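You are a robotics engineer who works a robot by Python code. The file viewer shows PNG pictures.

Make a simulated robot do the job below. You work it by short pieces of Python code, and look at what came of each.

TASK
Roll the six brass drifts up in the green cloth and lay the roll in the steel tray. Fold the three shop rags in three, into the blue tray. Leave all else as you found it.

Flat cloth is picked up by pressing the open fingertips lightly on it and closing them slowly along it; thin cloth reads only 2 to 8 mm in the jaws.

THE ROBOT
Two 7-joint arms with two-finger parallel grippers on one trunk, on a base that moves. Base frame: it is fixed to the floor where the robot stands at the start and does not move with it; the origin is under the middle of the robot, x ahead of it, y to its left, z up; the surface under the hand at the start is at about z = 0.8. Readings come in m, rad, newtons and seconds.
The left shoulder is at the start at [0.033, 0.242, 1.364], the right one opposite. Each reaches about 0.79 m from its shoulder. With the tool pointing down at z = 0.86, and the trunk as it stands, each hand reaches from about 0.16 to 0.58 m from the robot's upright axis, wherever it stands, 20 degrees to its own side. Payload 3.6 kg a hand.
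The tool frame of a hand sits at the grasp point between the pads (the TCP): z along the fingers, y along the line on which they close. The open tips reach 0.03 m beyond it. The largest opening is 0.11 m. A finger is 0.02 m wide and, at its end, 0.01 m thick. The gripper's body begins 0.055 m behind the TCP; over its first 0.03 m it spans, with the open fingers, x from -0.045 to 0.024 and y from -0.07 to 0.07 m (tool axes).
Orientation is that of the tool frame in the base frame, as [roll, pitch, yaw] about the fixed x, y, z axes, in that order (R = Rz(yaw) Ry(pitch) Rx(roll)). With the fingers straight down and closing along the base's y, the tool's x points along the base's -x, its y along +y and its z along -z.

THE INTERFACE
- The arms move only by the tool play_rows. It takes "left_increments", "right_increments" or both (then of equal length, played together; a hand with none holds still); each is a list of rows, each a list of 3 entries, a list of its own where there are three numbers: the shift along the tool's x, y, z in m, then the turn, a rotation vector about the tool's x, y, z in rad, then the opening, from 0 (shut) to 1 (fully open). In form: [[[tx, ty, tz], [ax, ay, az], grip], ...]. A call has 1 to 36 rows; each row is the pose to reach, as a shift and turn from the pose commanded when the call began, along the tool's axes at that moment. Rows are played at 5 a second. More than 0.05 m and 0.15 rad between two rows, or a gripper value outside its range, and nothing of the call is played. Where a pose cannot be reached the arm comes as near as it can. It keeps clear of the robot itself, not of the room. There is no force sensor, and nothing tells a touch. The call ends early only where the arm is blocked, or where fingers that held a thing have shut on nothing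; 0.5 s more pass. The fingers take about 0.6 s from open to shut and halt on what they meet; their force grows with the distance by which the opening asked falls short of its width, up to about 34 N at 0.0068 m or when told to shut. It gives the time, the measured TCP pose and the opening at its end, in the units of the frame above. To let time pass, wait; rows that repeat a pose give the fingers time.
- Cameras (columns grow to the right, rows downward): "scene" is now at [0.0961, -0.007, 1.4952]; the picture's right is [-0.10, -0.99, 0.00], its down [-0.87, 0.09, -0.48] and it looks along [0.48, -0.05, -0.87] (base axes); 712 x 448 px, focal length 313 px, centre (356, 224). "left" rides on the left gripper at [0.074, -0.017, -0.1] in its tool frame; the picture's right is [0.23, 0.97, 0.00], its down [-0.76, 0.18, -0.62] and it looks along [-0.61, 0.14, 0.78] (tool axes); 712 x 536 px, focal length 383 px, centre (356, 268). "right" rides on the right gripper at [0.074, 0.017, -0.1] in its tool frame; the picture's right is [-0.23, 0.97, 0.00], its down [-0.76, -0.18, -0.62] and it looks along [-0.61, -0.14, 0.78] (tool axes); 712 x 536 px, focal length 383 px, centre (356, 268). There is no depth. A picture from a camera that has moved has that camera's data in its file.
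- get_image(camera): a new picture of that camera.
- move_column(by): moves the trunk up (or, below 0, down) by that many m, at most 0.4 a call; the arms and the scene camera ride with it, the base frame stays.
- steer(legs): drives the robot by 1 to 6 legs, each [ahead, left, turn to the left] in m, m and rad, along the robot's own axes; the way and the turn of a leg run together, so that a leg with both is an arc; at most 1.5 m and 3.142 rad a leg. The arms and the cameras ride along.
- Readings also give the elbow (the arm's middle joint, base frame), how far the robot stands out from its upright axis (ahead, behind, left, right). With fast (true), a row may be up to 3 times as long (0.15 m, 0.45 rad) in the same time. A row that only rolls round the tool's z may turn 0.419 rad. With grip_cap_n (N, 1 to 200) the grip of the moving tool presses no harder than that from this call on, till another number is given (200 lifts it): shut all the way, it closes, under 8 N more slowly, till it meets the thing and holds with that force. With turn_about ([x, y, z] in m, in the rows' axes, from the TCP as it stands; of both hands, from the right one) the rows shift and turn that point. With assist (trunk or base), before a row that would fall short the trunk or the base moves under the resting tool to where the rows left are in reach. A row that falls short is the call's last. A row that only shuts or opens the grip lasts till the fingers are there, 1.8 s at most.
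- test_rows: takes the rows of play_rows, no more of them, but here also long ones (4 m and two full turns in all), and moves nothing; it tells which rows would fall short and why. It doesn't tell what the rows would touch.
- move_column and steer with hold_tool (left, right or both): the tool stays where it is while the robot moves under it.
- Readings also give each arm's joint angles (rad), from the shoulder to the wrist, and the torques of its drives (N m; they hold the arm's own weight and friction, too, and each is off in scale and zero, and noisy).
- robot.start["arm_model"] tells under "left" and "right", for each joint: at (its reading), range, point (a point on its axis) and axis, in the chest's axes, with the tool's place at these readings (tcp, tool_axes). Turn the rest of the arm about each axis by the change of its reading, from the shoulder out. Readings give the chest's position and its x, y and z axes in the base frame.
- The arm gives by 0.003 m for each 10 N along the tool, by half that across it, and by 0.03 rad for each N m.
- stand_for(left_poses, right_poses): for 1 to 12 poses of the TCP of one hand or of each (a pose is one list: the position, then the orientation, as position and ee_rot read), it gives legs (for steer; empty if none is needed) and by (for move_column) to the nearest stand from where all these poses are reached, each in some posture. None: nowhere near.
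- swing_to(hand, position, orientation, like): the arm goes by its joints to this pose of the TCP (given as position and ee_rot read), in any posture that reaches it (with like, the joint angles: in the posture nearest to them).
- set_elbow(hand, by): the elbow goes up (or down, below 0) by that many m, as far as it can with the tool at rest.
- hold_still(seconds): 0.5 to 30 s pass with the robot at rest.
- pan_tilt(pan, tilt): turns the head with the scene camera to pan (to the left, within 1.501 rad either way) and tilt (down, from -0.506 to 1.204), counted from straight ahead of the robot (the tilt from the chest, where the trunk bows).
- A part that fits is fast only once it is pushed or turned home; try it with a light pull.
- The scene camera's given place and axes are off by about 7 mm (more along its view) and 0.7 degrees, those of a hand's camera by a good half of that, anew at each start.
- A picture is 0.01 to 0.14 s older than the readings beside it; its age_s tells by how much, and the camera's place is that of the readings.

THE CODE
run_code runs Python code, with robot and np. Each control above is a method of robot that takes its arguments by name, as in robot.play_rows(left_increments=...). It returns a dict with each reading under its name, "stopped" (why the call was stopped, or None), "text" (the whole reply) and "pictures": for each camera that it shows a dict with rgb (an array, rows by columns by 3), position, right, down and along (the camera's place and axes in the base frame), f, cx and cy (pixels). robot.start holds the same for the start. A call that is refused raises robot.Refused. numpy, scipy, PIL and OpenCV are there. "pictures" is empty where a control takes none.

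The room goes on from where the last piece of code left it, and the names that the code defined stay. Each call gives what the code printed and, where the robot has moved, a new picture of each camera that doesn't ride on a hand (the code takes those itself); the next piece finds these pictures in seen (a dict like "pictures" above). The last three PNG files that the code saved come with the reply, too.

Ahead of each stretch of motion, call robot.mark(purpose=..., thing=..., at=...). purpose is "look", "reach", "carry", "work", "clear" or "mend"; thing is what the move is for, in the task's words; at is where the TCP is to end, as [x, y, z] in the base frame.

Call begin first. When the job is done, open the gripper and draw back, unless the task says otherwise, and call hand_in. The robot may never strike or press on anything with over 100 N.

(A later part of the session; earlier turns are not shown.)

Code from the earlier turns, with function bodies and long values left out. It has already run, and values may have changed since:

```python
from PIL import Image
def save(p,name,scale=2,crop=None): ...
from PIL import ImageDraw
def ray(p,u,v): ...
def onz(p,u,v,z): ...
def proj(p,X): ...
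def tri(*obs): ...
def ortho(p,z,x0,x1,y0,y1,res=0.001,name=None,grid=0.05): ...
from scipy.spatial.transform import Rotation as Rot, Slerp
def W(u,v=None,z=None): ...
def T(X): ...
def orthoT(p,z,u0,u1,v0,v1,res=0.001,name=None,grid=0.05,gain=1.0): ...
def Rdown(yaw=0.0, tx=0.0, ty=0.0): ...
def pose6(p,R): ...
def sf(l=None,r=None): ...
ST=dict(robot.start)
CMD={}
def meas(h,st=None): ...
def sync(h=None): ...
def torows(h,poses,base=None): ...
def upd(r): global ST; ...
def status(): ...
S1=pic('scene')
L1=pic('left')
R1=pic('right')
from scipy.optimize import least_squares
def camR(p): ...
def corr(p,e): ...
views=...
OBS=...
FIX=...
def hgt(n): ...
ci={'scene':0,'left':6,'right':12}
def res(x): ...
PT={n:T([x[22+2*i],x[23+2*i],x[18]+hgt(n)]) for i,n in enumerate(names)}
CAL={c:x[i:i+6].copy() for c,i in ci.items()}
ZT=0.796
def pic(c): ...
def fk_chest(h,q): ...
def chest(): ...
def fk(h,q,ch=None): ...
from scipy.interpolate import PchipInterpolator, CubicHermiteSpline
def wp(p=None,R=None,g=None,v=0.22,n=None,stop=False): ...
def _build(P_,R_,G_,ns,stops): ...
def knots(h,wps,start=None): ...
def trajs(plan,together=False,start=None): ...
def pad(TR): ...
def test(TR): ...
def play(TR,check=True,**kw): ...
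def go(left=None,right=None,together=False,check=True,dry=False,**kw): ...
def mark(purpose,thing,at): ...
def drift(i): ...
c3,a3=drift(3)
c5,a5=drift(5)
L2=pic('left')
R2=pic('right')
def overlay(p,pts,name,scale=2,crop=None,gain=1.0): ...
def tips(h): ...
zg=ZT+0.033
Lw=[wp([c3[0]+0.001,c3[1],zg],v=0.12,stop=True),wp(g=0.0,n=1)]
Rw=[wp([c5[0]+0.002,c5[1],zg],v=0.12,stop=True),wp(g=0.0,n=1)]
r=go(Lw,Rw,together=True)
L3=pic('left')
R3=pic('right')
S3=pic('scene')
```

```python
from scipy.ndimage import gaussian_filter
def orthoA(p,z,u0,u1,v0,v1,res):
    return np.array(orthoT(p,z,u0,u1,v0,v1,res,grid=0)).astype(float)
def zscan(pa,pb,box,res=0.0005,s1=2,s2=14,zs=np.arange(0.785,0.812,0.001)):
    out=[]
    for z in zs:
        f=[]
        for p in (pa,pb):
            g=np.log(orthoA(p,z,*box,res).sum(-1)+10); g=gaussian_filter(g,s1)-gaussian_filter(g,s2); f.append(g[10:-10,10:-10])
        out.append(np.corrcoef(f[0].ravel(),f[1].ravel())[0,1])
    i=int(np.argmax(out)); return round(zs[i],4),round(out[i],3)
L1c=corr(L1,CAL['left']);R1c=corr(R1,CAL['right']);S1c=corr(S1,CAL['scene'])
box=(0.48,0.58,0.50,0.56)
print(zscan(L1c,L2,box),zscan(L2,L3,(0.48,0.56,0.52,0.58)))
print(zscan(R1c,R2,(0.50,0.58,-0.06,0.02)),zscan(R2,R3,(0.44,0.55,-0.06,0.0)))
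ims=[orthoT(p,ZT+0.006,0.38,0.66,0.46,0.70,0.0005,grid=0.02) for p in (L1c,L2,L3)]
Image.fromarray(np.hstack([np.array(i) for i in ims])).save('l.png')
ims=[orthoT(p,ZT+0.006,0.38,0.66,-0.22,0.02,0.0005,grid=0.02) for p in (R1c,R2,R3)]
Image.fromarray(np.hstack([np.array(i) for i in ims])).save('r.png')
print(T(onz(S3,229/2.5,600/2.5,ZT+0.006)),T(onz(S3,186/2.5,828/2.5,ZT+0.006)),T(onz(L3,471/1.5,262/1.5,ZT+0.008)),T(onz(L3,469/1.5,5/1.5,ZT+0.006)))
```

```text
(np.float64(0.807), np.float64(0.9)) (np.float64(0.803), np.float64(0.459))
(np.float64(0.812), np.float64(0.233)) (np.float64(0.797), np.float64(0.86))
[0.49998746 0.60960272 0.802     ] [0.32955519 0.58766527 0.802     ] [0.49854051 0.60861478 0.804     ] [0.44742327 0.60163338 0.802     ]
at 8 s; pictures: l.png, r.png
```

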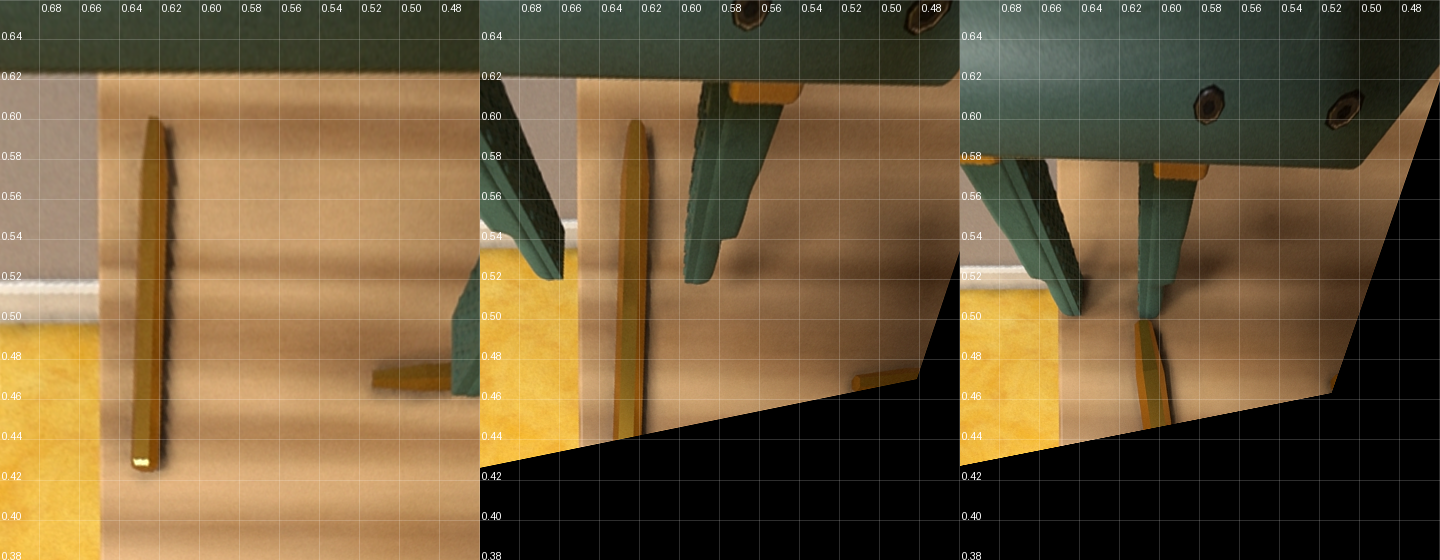

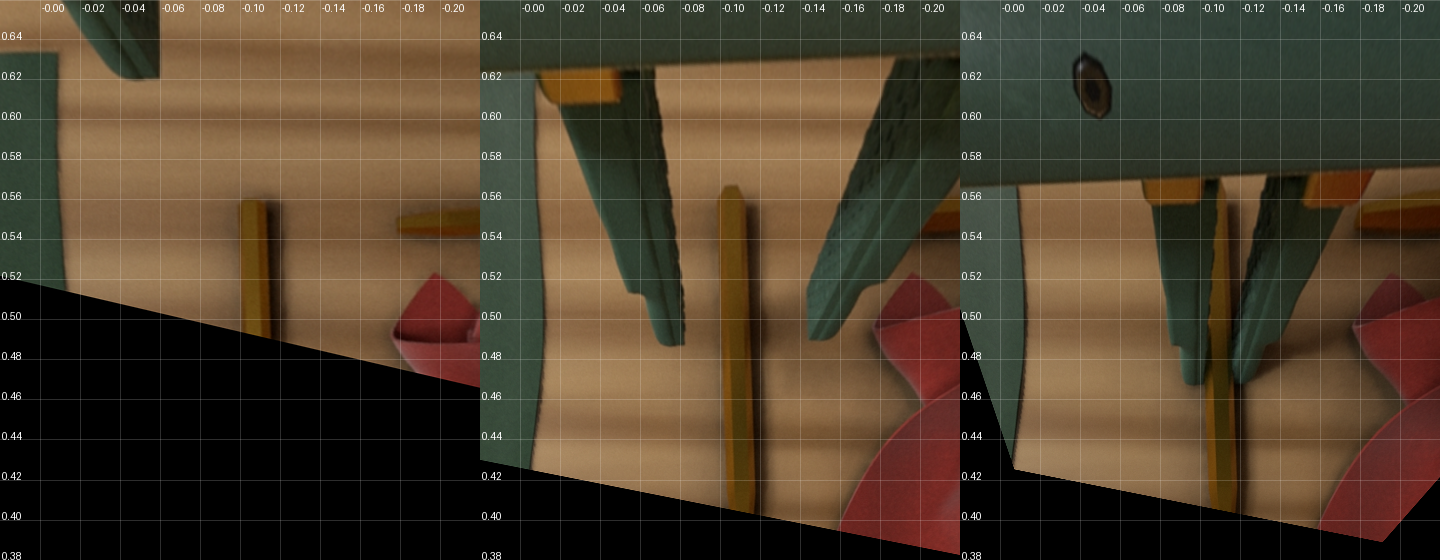

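```python
PT['d3t']=np.array([0.4992,0.609,0.802]);PT['d3b']=np.array([0.3285,0.5872,0.802])
c3,a3=drift(3); print(c3,a3)
sync(); CMD['left'][2]=0.0277/0.11; CMD['right'][2]=0.0129/0.11
pl=T(CMD['left'][0]);pr=T(CMD['right'][0])
Lw=[wp(pl+[-0.005,0,0.025],g=0.036,v=0.12),wp([c3[0]+0.005,c3[1],0.86],Rdown(a3),0.036),wp([c3[0],c3[1],0.838],v=0.08),wp([c3[0],c3[1],0.830],n=2)]
Rw=[wp(g=0.026,n=2),wp(n=1),wp([pr[0]-0.001,pr[1],0.8285],n=2)]
mark('mend','brass drifts',[c3[0],c3[1],0.83])
r=go(Lw,Rw,grip_cap_n=15); status(); print(ST['left_joint torques'],ST['right_joint torques'])
L4=pic('left');R4=pic('right')
overlay(L4,tips('left')+[W(v) for v in PT.values()],'l.png',1.5);overlay(R4,tips('right')+[W(v) for v in PT.values()],'r.png',1.5)
```

```text
[0.41087417 0.59771996 0.802     ] 7.277815744622478
left T [0.4101 0.5982 0.8332] open 0.0359 err [-0.8  0.5  3.2] ang 0.005 q [0.044, 1.23, -0.276, 1.876, 1.604, -1.611, 0.991]
right T [ 0.4777 -0.108   0.8309] open 0.0257 err [0.9 0.5 2.4] ang 0.009 q [0.929, 0.897, -1.225, 1.892, 1.581, -1.752, 1.459]
base T [0.061 0.144] head 0.2 chest [0.106 0.144 1.214] t 9.9
[5.25, 8.07, 4.82, 2.65, 0.16, 0.43, -0.1] [7.53, 4.08, 4.03, 1.6, 0.37, 0.25, 0.02]
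at 10 s; pictures: scene, l.png, r.png
```

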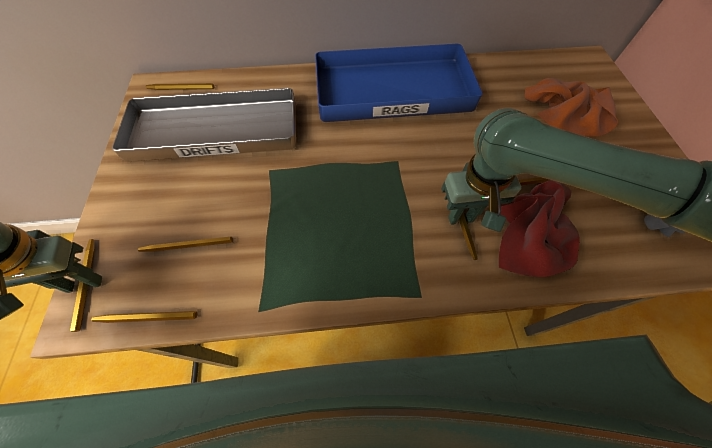

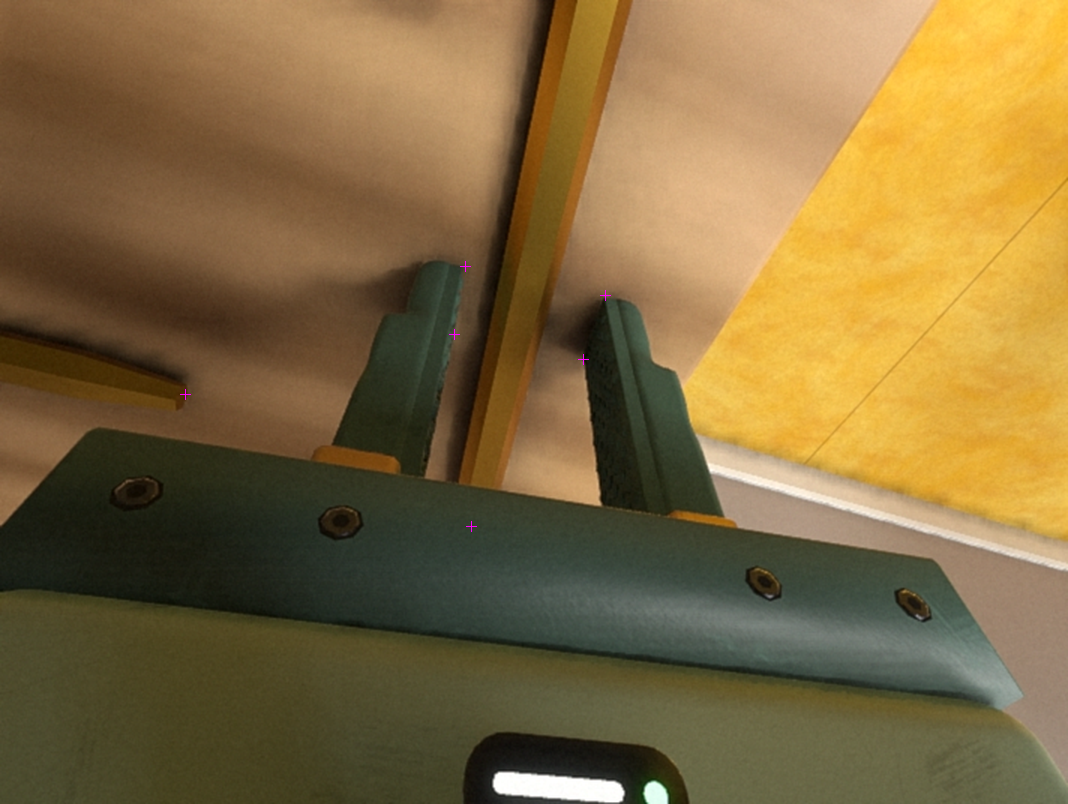

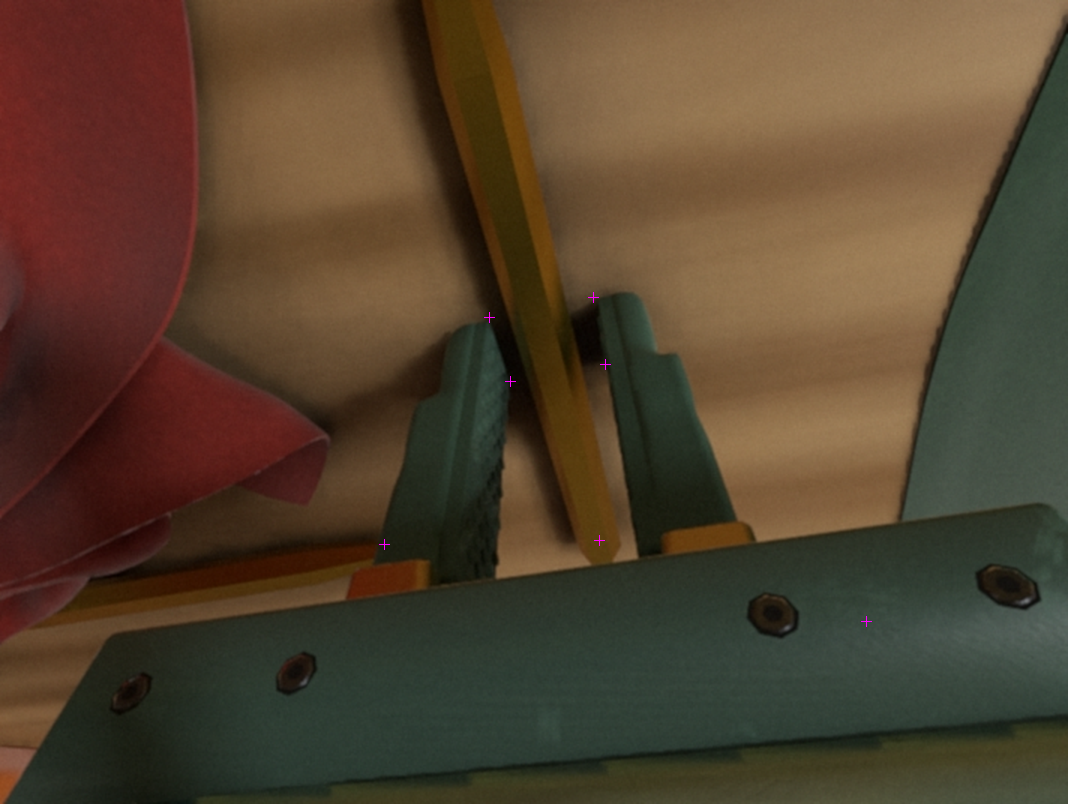

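```python
ZC={'left':0.8333,'right':0.8310}; ZT=0.802
pl=T(CMD['left'][0]);pr=T(CMD['right'][0])
mark('reach','brass drifts',[pl[0],pl[1],0.835])
r=go([wp([pl[0],pl[1],ZC['left']+0.002],n=1),wp(g=0.02,n=2),wp(g=0,n=2)],[wp([pr[0],pr[1],ZC['right']+0.002],n=1),wp(g=0.02,n=2),wp(g=0,n=2)],grip_cap_n=15); status()
L5=pic('left');R5=pic('right')
overlay(L5,tips('left'),'l.png',1.2);overlay(R5,tips('right'),'r.png',1.2)
```

```text
left T [0.4109 0.5975 0.835 ] open 0.0133 err [ 0.  -0.2 -0.3] ang 0.004 q [0.045, 1.237, -0.276, 1.878, 1.62, -1.611, 0.991]
right T [ 0.4767 -0.1087  0.8322] open 0.0133 err [-0.  -0.1 -0.8] ang 0.005 q [0.93, 0.902, -1.225, 1.901, 1.587, -1.756, 1.463]
base T [0.061 0.144] head 0.2 chest [0.106 0.144 1.214] t 12.3
at 12 s; pictures: scene, l.png, r.png
```

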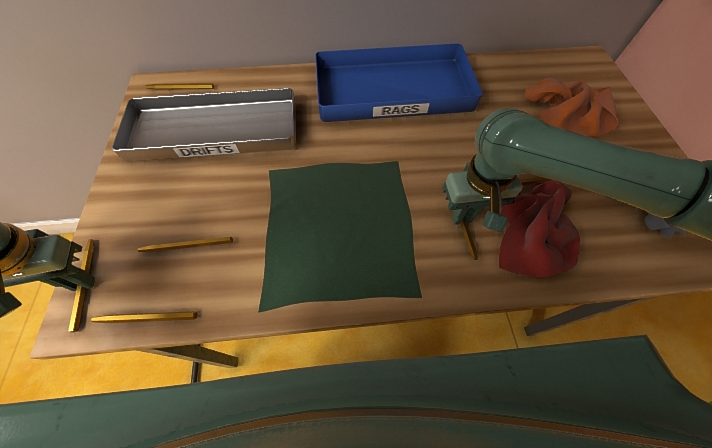

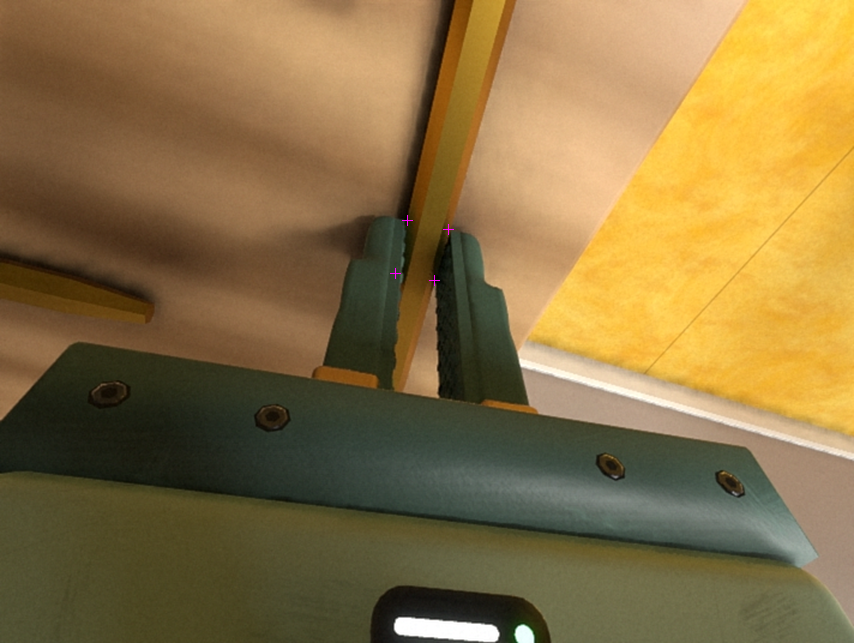

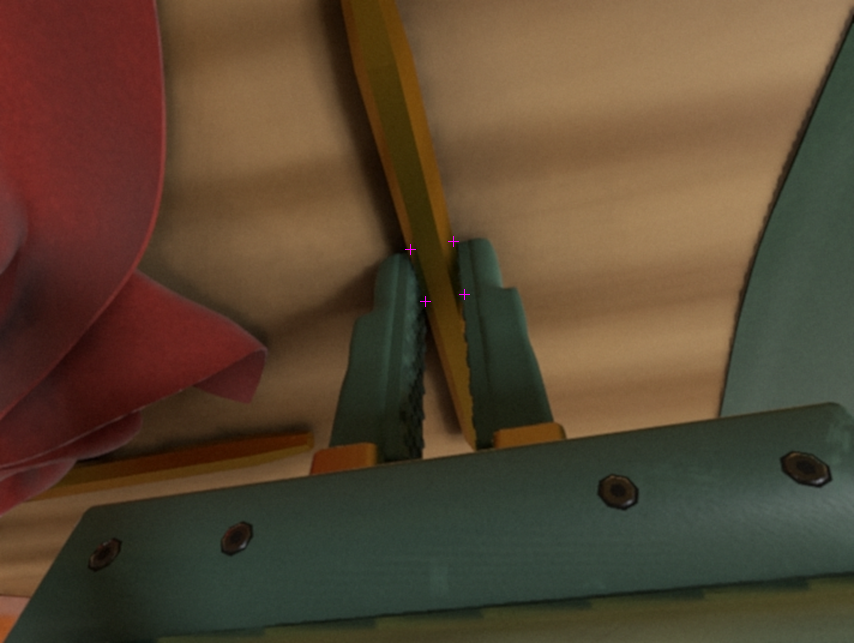

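```python
views.update({'S3':(S3['raw'],'scene',2.5,1),'L2':(L2['raw'],'left',1.5,1),'L4':(L4['raw'],'left',1.5,1),'R2':(R2['raw'],'right',1.5,1),'R3':(R3['raw'],'right',1.5,1)})
OBS['S3']=dict(d1t=(231,799),d1b=(493,787),d2t=(348,625),d2b=(582,598),d4t=(365,217),d4b=(537,215),d5t=(1190,650),FL=(673,427),FR=(996,403),NR=(1055,744),NL=(648,780))
OBS['L2']=dict(d3t=(482,449),d2t=(128,19));OBS['L4']=dict(d2t=(183,397))
OBS['R2']=dict(rc=(348,425),d5b=(592,458));OBS['R3']=dict(rc=(308,504),d6t=(388,552))
OBS['R0']['rc']=(457,86);OBS['R1']['rc']=(639,177)
p_l=np.array([0.5556,0.4207,0.9753]);R_l=Rot.from_euler('xyz',[3.138,0.005,2.84]).as_matrix()
p_r=np.array([0.463,-0.3262,0.9957]);R_r=Rot.from_euler('xyz',[-3.138,0.002,2.829]).as_matrix()
FIX2=FIX+[('S1',p_r+R_r@[0.01,0.058,0.03],(1128,442)),('S1',p_r+R_r@[0.01,-0.058,0.03],(1269,431)),('S1',p_l+R_l@[0.01,-0.058,0.03],(358,675)),('S1',p_l+R_l@[0.01,0.058,0.03],(191,690))]
names=sorted({k for o in OBS.values() for k in o})
def init(n):
    for v in ('S1','R1'):
        if n in OBS[v]: return onz(views[v][0],*np.array(OBS[v][n])/views[v][2],0.8)[:2]
x0=np.concatenate([np.zeros(18),[0.802],np.zeros(3),np.zeros(6)]+[init(n) for n in names])
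def res2(x):
    out=[]
    for c,i in ci.items():
        k=1 if c=='scene' else 0.55
        out+=list(x[i:i+3]/(0.005*k))+list(x[i+3:i+6]/(0.008*k))
    out+=list(x[19:22]/[0.006,0.006,0.006])
    off={'scene':np.zeros(3),'left':x[22:25],'right':x[25:28]}
    out+=list(x[22:28]/0.003)
    out+=[(0.8033+x[24]-x[18])/0.001,(0.801+x[27]-x[18])/0.001]
    for v,o in OBS.items():
        p,c,s,stand=views[v]; q=corr(p,x[ci[c]:ci[c]+6]); q['position']=q['position']+off[c]
        for n,uv in o.items():
            j=28+2*names.index(n); X=np.array([x[j],x[j+1],x[18]+hgt(n)])
            if stand==0: X=Rot.from_rotvec([0,0,x[21]]).apply(X)+[x[19],x[20],0]
            out+=list((proj(q,X)-np.array(uv)/s)/(0.5 if c=='scene' else 2))
    for k,(v,X,uv) in enumerate(FIX2):
        p,c,s,stand=views[v]; q=corr(p,x[ci[c]:ci[c]+6])
        if c=='scene': X=X+(off['right'] if k<10 else off['left'])
        out+=list((proj(q,X)-np.array(uv)/s)/(2 if c!='scene' else 1.2))
    return np.array(out)
sol=least_squares(res2,x0); x=sol.x
print(sol.cost,len(sol.fun)); print(x[:18].reshape(3,6).round(4),x[18:22].round(4),T(x[22:25]).round(4),T(x[25:28]).round(4))
PT2={n:T([x[28+2*i],x[29+2*i],x[18]+hgt(n)]) for i,n in enumerate(names)}
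for n in names: print(n,PT2[n].round(4))
for i in range(1,7): print(i,np.linalg.norm(PT2[f'd{i}t']-PT2[f'd{i}b']).round(4))
```

```text
35.57418385183089 191
[[ 0.0029  0.0014 -0.0013 -0.0112  0.0022 -0.0019]
 [ 0.0021  0.0005 -0.0034 -0.0005  0.0005  0.0014]
 [-0.0049 -0.0067  0.0035  0.0031  0.0008 -0.0004]] [ 8.01e-01  1.00e-03 -6.00e-04  1.90e-03] [ 0.0014 -0.0031 -0.0014] [-0.      0.0042  0.0012]
FL [0.6336 0.2782 0.803 ]
FR [ 0.6335 -0.0032  0.803 ]
NL [0.3331 0.2856 0.803 ]
NR [0.3301 0.0045 0.803 ]
d1b [0.3375 0.3877 0.807 ]
d1t [0.346  0.5598 0.807 ]
d2b [0.4742 0.3406 0.807 ]
d2t [0.4681 0.5119 0.807 ]
d3b [0.4259 0.6242 0.807 ]
d3t [0.5942 0.6185 0.807 ]
d4b [0.9159 0.4255 0.807 ]
d4t [0.9292 0.5964 0.807 ]
d5b [ 0.5569 -0.1016  0.807 ]
d5t [ 0.3877 -0.1066  0.807 ]
d6b [ 0.5546 -0.3447  0.807 ]
d6t [ 0.5456 -0.1726  0.807 ]
gc [ 0.5559 -0.3594  0.803 ]
rc [ 0.5233 -0.1916  0.803 ]
1 0.1723
2 0.1714
3 0.1683
4 0.1715
5 0.1693
6 0.1724
at 12 s; pictures: none, as the robot has not moved
```

```python
CAL={c:x[i:i+6].copy() for c,i in ci.items()}
OFF={'scene':np.zeros(3),'left':x[22:25].copy(),'right':x[25:28].copy()}
ZT=0.801; ZC=0.832; PT.update(PT2)
def pic(c):
    p=robot.get_image(camera=c)['pictures'][c]; q=corr(p,CAL[c]); q['position']=q['position']+OFF[c]; q['raw']=p; q['cam']=c; return q
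def meas(h,st=None):
    st=st or ST
    return np.array(st[h+'_position'])+OFF[h],Rot.from_euler('xyz',st[h+'_ee_rot']).as_matrix(),st[h+'_opening']
for h in CMD: CMD[h][0]=CMD[h][0]+OFF[h]
def cur(h): return T(CMD[h][0])
status()
YL=-91.1;YR=88.9;VC=0.143
pl=cur('left');pr=cur('right')
Lw=[wp(pl+[0,-0.01,0.04],v=0.12),wp([0.441,VC+0.03,0.875],Rdown(YL),v=0.2),wp([0.441,VC+0.001,0.848],v=0.1),wp([0.441,VC+0.001,ZC+0.006],v=0.04)]
Rw=[wp(pr+[0,0,0.06],v=0.12),wp([0.43,-0.09,0.90],Rdown(YR))]
go(Lw,Rw,dry=True)
mark('carry','brass drifts',[0.441,VC,ZC+0.006])
r=go(Lw,Rw); status()
L6=pic('left');R6=pic('right');S6=pic('scene')
overlay(L6,tips('left'),'l.png',1.2);overlay(R6,tips('right'),'r.png',1.2)
```

```text
left T [0.4123 0.5944 0.8336] open 0.0133 err [ 0.  -0.2 -0.3] ang 0.004 q [0.045, 1.237, -0.276, 1.878, 1.62, -1.611, 0.991]
right T [ 0.4767 -0.1045  0.8334] open 0.0133 err [-0.  -0.1 -0.8] ang 0.005 q [0.93, 0.902, -1.225, 1.901, 1.587, -1.756, 1.463]
base T [0.061 0.144] head 0.2 chest [0.106 0.144 1.214] t 12.3
(True, 'every row is in reach', 18)
left T [0.441  0.1436 0.8377] open 0.0133 err [-0.  -0.4 -0.3] ang 0.005 q [0.764, 0.141, -1.107, 1.726, 1.543, -2.363, 0.501]
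right T [ 0.4299 -0.0898  0.8999] open 0.0133 err [-0.1  0.2 -0.1] ang 0.004 q [0.974, 0.988, -1.178, 2.194, 1.768, -1.958, 0.218]
base T [0.061 0.144] head 0.2 chest [0.107 0.144 1.214] t 16.4
at 16 s; pictures: scene, l.png, r.png
```

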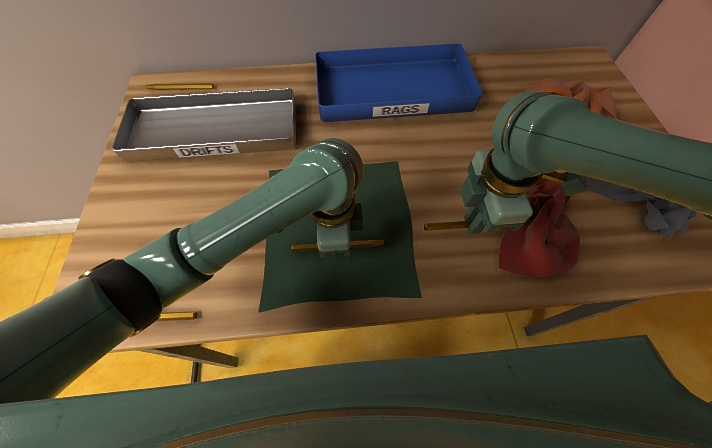

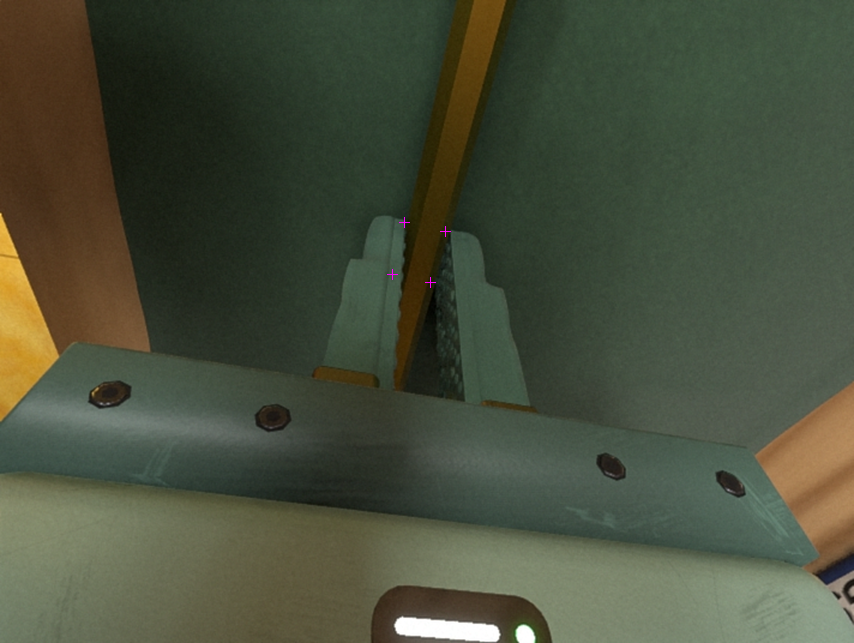

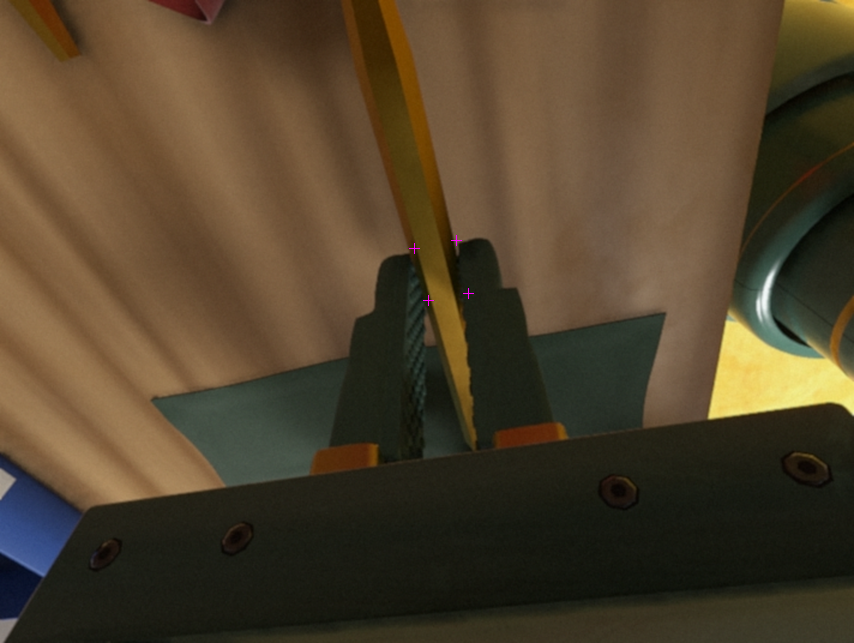

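```python
overlay(R6,[],'r.png',3,crop=(450,0,712,400),gain=1.6)
for uv in [(730,290),(745,320),(790,353),(765,130),(782,5),(853,60),(853,5)]:
    o,d=ray(R6,uv[0]/1.2,uv[1]/1.2); o=T(o);d=T(d)
    print(uv,[ (o+d*(vv-o[1])/d[1]).round(3) for vv in (0.0,0.05,0.1,0.144)])
orthoT(S6,ZT+0.009,0.28,0.68,-0.25,0.35,0.0005,'o.png',gain=1.4)
```

```text
(730, 290) [array([0.299, 0.   , 0.8  ]), array([0.264, 0.05 , 0.742]), array([0.229, 0.1  , 0.683]), array([0.198, 0.144, 0.632])]
(745, 320) [array([0.303, 0.   , 0.823]), array([0.27 , 0.05 , 0.772]), array([0.236, 0.1  , 0.721]), array([0.207, 0.144, 0.675])]
(790, 353) [array([0.298, 0.   , 0.848]), array([0.263, 0.05 , 0.804]), array([0.227, 0.1  , 0.76 ]), array([0.196, 0.144, 0.721])]
(765, 130) [array([0.187, 0.   , 0.62 ]), array([0.118, 0.05 , 0.507]), array([0.049, 0.1  , 0.395]), array([-0.011,  0.144,  0.296])]
(782, 5) [array([-0.038,  0.   ,  0.237]), array([-0.174,  0.05 ,  0.01 ]), array([-0.31 ,  0.1  , -0.218]), array([-0.43 ,  0.144, -0.418])]
(853, 60) [array([0.057, 0.   , 0.515]), array([-0.051,  0.05 ,  0.371]), array([-0.158,  0.1  ,  0.227]), array([-0.253,  0.144,  0.101])]
(853, 5) [array([-0.063,  0.   ,  0.332]), array([-0.206,  0.05 ,  0.133]), array([-0.35 ,  0.1  , -0.066]), array([-0.476,  0.144, -0.241])]
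at 16 s; pictures: r.png, o.png
```

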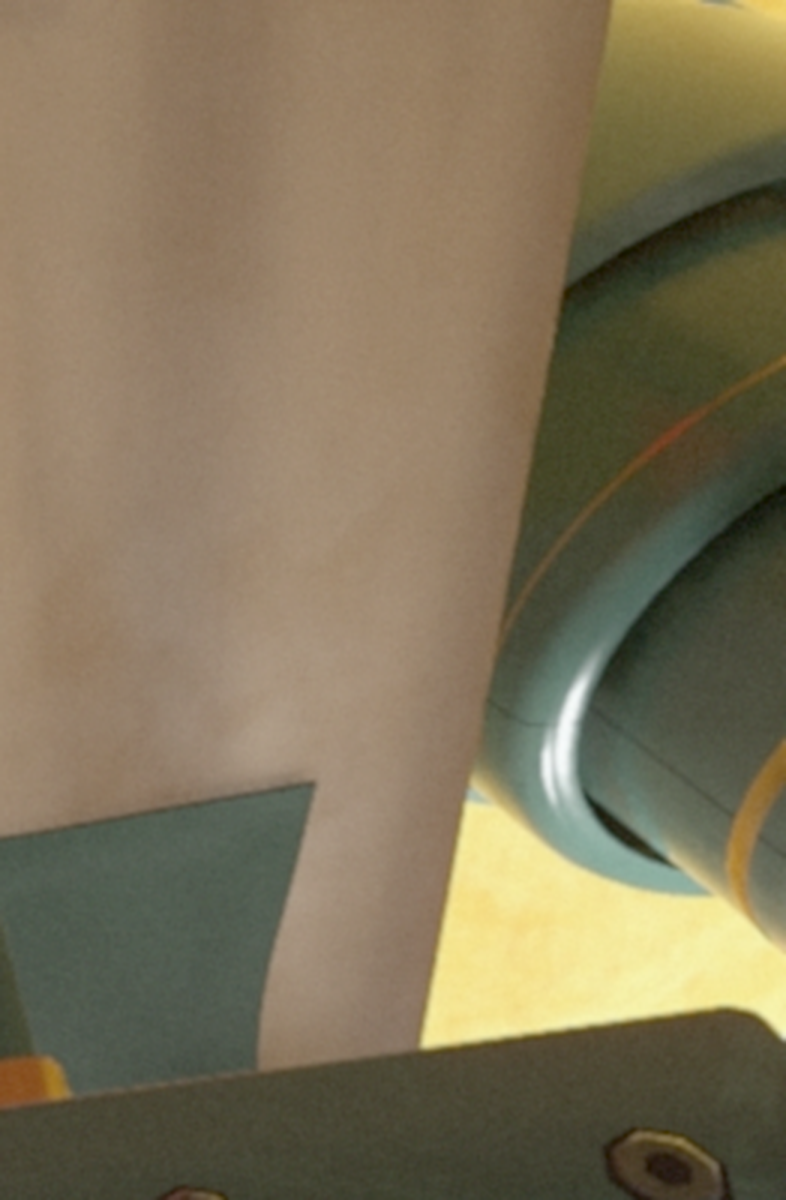

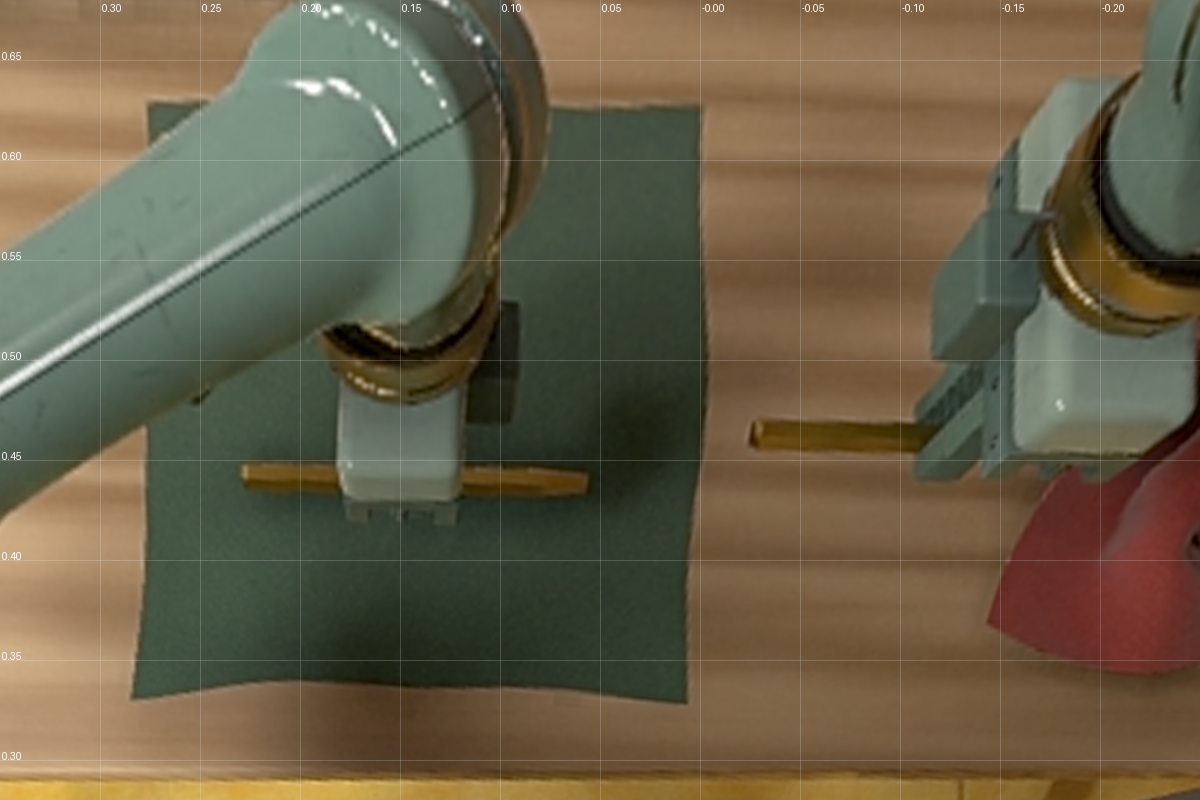

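```python
c2,a2=drift(2); pl=cur('left'); pr=cur('right')
Lw=[wp(g=0.022,n=2),wp(pl+[0,0,0.03],v=0.1,n=2),wp([c2[0],c2[1]-0.04,0.875],Rdown(a2-180),0.036),wp([c2[0],c2[1],0.848],v=0.12),wp([c2[0],c2[1],ZC+0.003],v=0.04)]
Rw=[wp(n=5),wp([0.411,VC-0.04,0.875],v=0.18),wp([0.411,VC-0.002,0.85],v=0.1),wp([0.411,VC-0.002,ZC+0.0055],v=0.04)]
go(Lw,Rw,dry=True)
mark('carry','brass drifts',[0.411,VC,ZC+0.006])
r=go(Lw,Rw); status()
L6=pic('left');R6=pic('right');S6=pic('scene')
overlay(L6,tips('left'),'l.png',1.2);overlay(R6,tips('right'),'r.png',1.2)
```

```text
(True, 'every row is in reach', 16)
left T [0.4709 0.4229 0.8348] open 0.0343 err [-0.3 -0.3 -0.2] ang 0.002 q [0.483, 0.75, -0.59, 1.918, 1.583, -2.168, -0.108]
right T [0.4108 0.1419 0.8372] open 0.0133 err [-0.2  0.9 -0.3] ang 0.004 q [0.986, 0.257, -1.431, 1.831, 1.592, -2.07, 0.644]
base T [0.061 0.144] head 0.2 chest [0.106 0.144 1.214] t 20.1
at 20 s; pictures: scene, l.png, r.png
```

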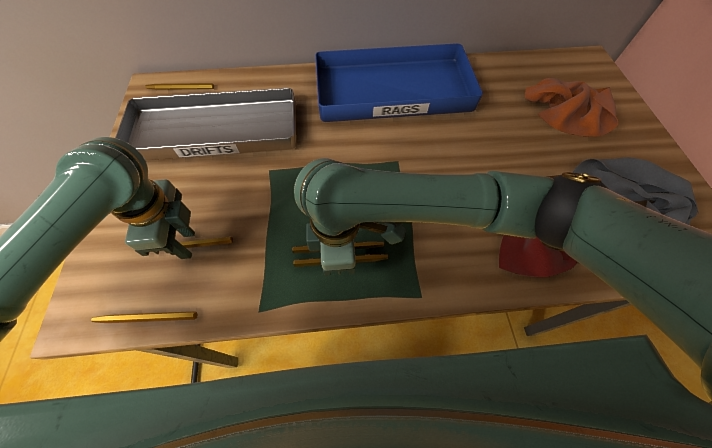

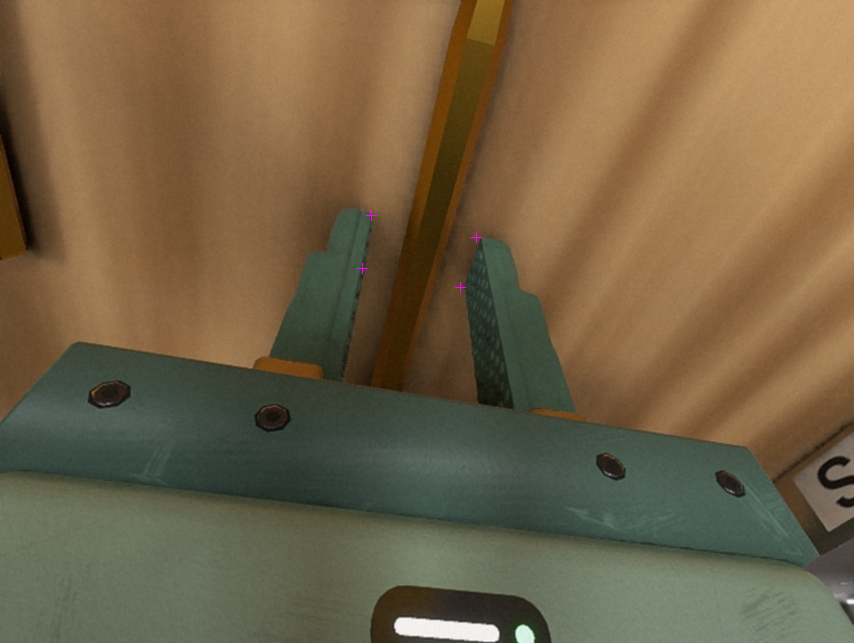

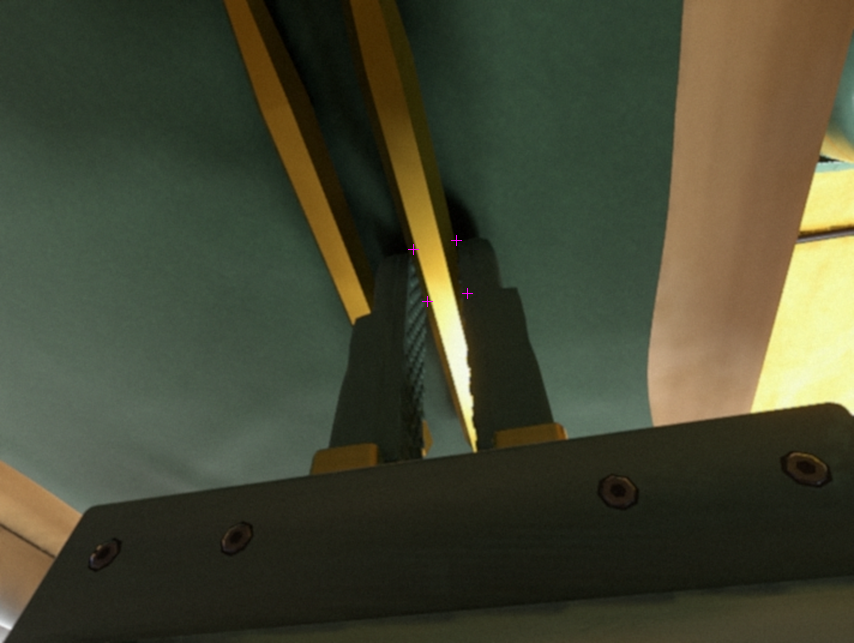

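```python
c6,a6=drift(6); pl=cur('left'); pr=cur('right')
Rw=[wp(g=0.0195,n=2),wp(pr+[0,0,0.03],v=0.1,n=2),wp([0.50,-0.08,0.90],None,0.03),wp([c6[0]+0.002,c6[1]+0.005,0.885],Rdown(a6),0.028,v=0.15)]
Lw=[wp(g=0.02,n=1),wp(g=0,n=3),wp(n=1),wp(pl+[0,-0.01,0.04],v=0.12),wp([0.426,VC+0.03,0.875],Rdown(YL),v=0.2),wp([0.426,VC-0.002,0.856],v=0.08),wp([0.426,VC-0.002,ZC+0.017],v=0.04)]
go(Lw,Rw,dry=True)
mark('carry','brass drifts',[0.426,VC,ZC+0.017])
r=go(Lw,Rw); status()
L6=pic('left');R6=pic('right');S6=pic('scene')
overlay(L6,tips('left'),'l.png',1.2,gain=1.4);overlay(R6,tips('right')+[t-[0,0,0.05] for t in tips('right')],'r.png',1.2)
ims=[orthoT(p,ZT+0.009,0.38,0.48,0.03,0.26,0.00025,grid=0.01,gain=1.4) for p in (L6,S6)]
Image.fromarray(np.vstack([np.array(i) for i in ims])).save('o.png')
```

```text
(True, 'every row is in reach', 18)
left T [0.4255 0.141  0.8487] open 0.0133 err [-0.5  0.  -0.3] ang 0.005 q [0.827, 0.171, -1.192, 1.791, 1.621, -2.353, 0.609]
right T [ 0.5515 -0.2566  0.8853] open 0.0285 err [-0.8  0.   0.3] ang 0.004 q [0.93, 1.005, -0.911, 1.529, 1.778, -1.857, -0.632]
base T [0.061 0.144] head 0.2 chest [0.106 0.144 1.214] t 24.9
at 25 s; pictures: scene, l.png, r.png, o.png
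```

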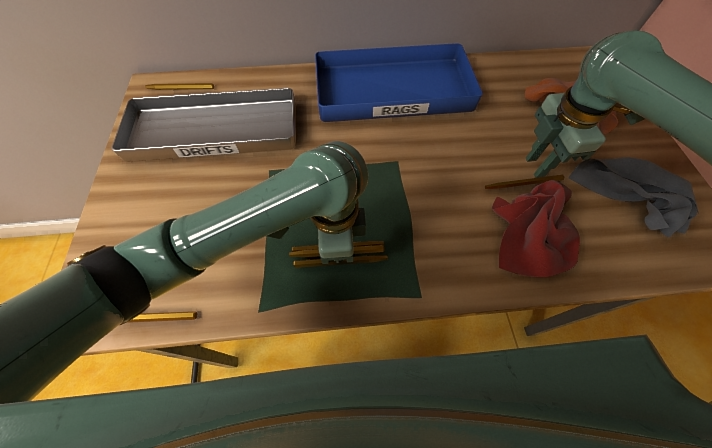

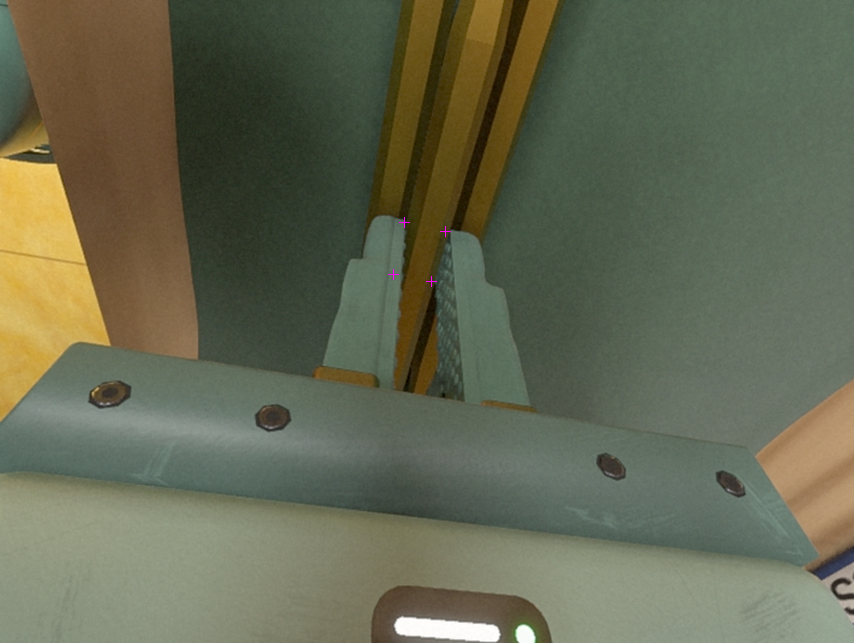

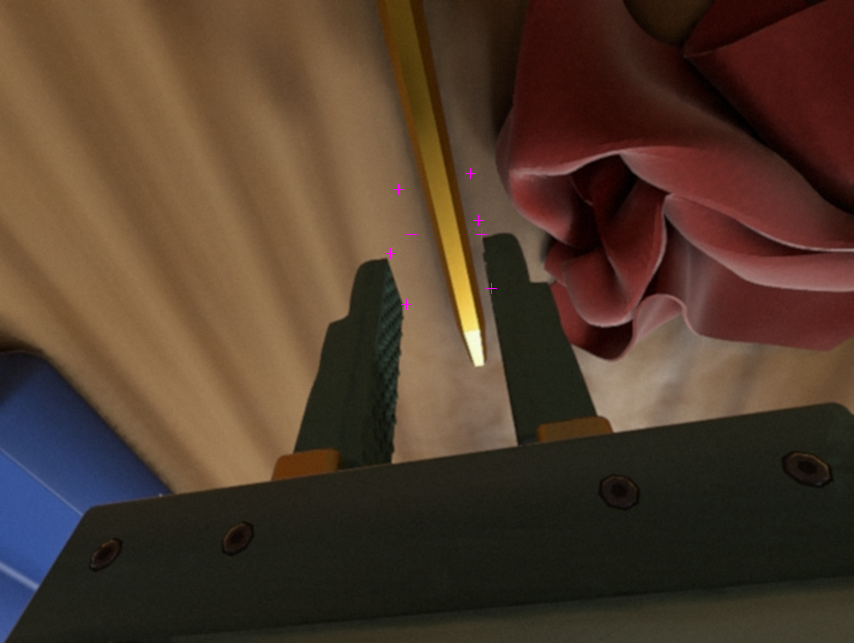

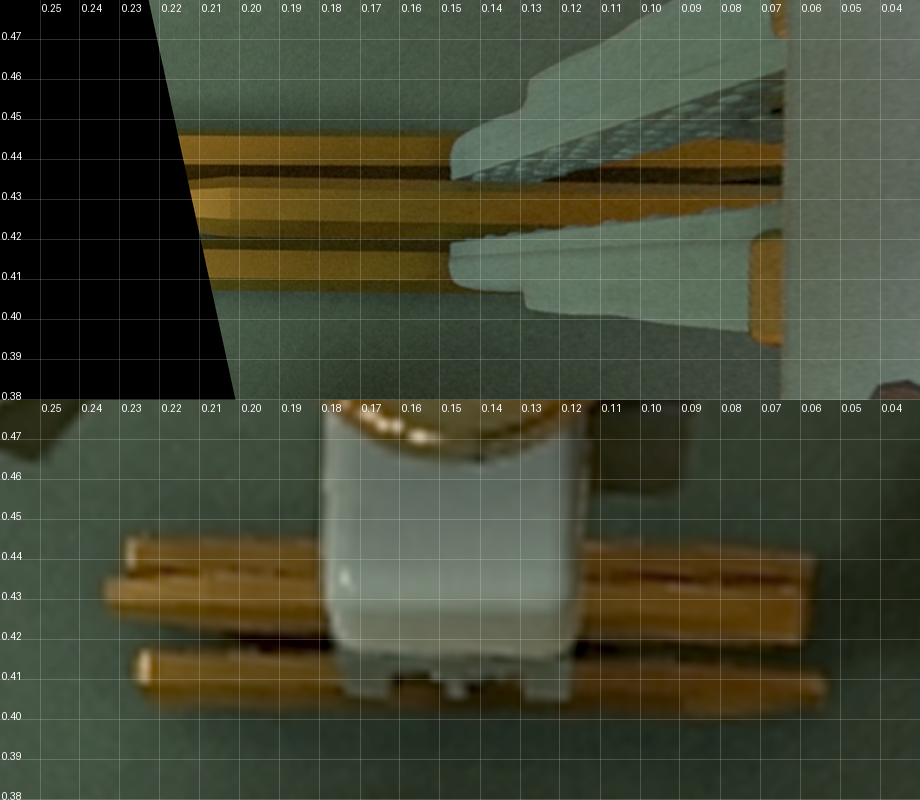

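```python
c1,a1=drift(1); pl=cur('left'); pr=cur('right')
Lw=[wp(pl+[0.0012,0,-0.0005],n=1),wp(g=0.022,n=2),wp(n=1),wp(pl+[0,0,0.025],v=0.1,n=2),wp([c1[0]+0.005,c1[1]-0.04,0.875],Rdown(a1-180),0.036),wp([c1[0],c1[1],0.848],v=0.12),wp([c1[0],c1[1],ZC+0.003],v=0.04)]
Rw=[wp([c6[0]+0.002,c6[1]+0.003,0.848],v=0.08),wp([c6[0]+0.001,c6[1]+0.003,ZC+0.003],v=0.04)]
mark('reach','brass drifts',[c1[0],c1[1],ZC+0.003])
r=go(Lw,Rw); status()
L6=pic('left');R6=pic('right');S6=pic('scene')
overlay(L6,tips('left'),'l.png',1.2,gain=1.4);overlay(R6,tips('right'),'r.png',1.2)
orthoT(S6,ZT+0.009,0.30,0.50,-0.02,0.32,0.0003,'o.png',grid=0.01,gain=1.4)
```

```text
left T [0.3409 0.4713 0.8348] open 0.0343 err [-0.7  0.5 -0.2] ang 0.002 q [0.148, 1.267, -0.639, 2.306, 1.408, -1.627, -0.225]
right T [ 0.5508 -0.2585  0.8357] open 0.0285 err [-0.4  0.2  0.7] ang 0.004 q [0.852, 0.949, -0.911, 1.431, 1.658, -1.724, -0.735]
base T [0.061 0.144] head 0.2 chest [0.106 0.144 1.215] t 29.4
at 29 s; pictures: scene, l.png, r.png, o.png
```

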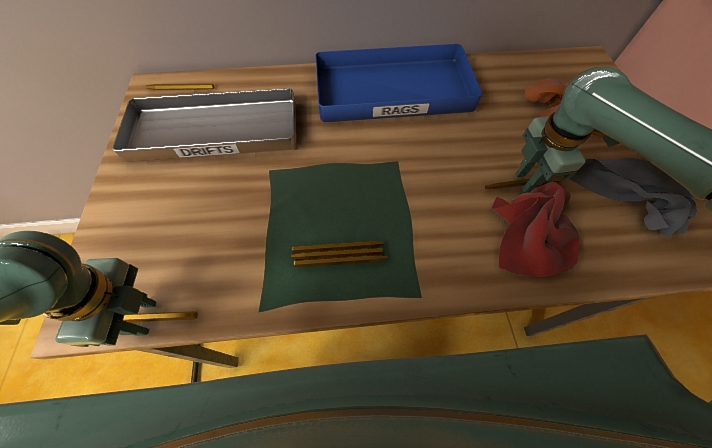

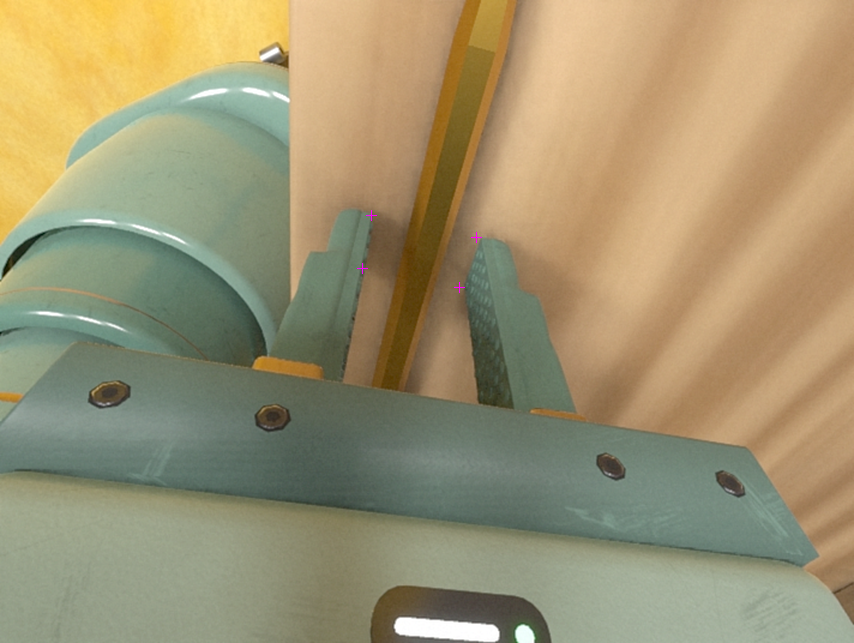

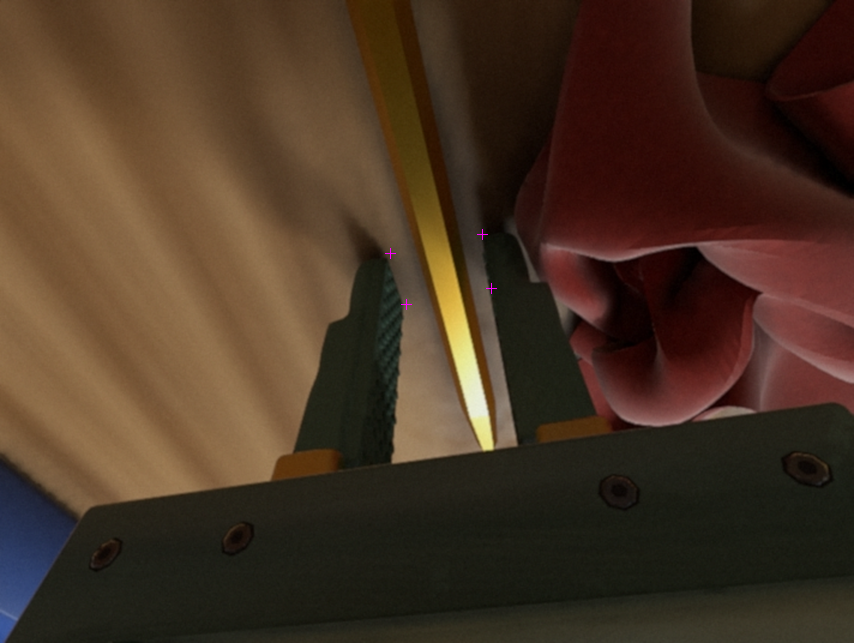

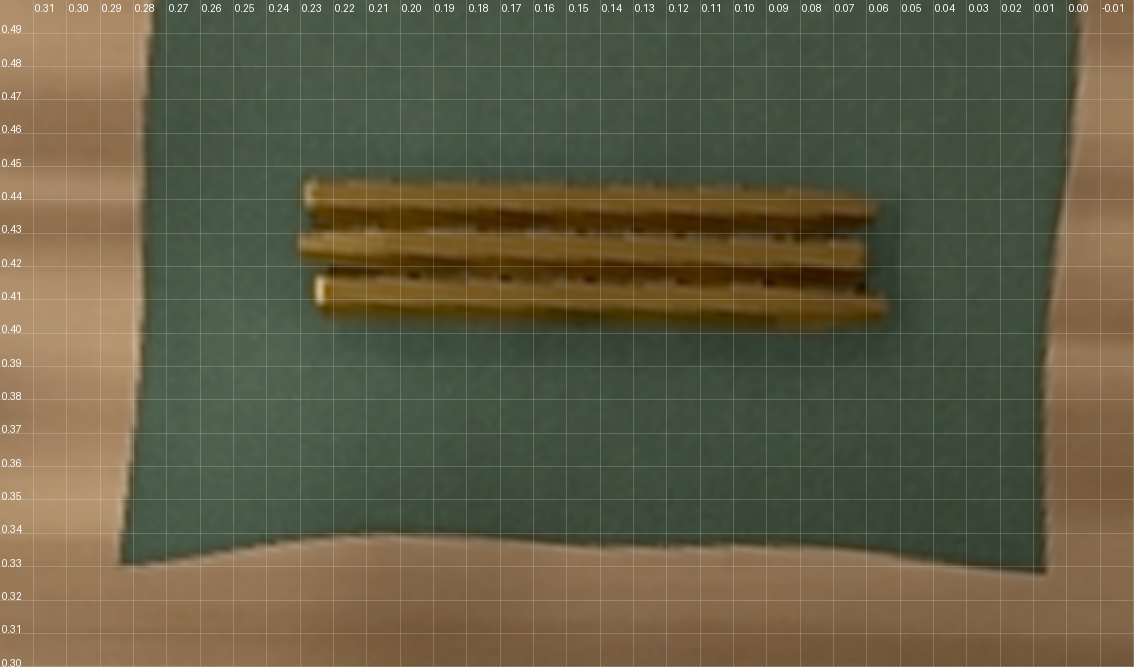

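```python
pl=cur('left'); pr=cur('right')
Rw=[wp(pr+[0,0,-0.0005],g=0.02,n=1),wp(g=0,n=3),wp(n=1),wp(pr+[0.006,0.005,0.05],v=0.12),wp([0.52,-0.08,0.895],v=0.2),wp([0.435,VC-0.03,0.88],Rdown(YR),v=0.2),wp([0.4335,VC,0.858],v=0.08),wp([0.4335,VC,ZC+0.018],v=0.04)]
Lw=[wp(g=0.02,n=1),wp(g=0,n=3),wp(n=1),wp(pl+[0.003,-0.005,0.035],v=0.1),wp([0.41,0.40,0.885],Rdown(YL),v=0.08)]
mark('carry','brass drifts',[0.4335,VC,ZC+0.018])
r=go(Lw,Rw); status()
L6=pic('left');R6=pic('right');S6=pic('scene')
overlay(R6,tips('right'),'r.png',1.2)
ims=[orthoT(p,ZT+0.015,0.38,0.48,0.03,0.26,0.00025,grid=0.01,gain=1.4) for p in (R6,S6)]
Image.fromarray(np.vstack([np.array(i) for i in ims])).save('o.png')
```

```text
left T [0.4098 0.4    0.8843] open 0.0133 err [-0.2  0.  -0.7] ang 0.001 q [0.583, 0.953, -0.782, 2.239, 1.751, -2.155, 0.148]
right T [0.433  0.1435 0.8497] open 0.0133 err [-0.5  0.5 -0.3] ang 0.007 q [1.026, 0.244, -1.403, 1.784, 1.627, -2.072, 0.597]
base T [0.061 0.144] head 0.2 chest [0.107 0.144 1.214] t 35.4
at 35 s; pictures: scene, r.png, o.png
```

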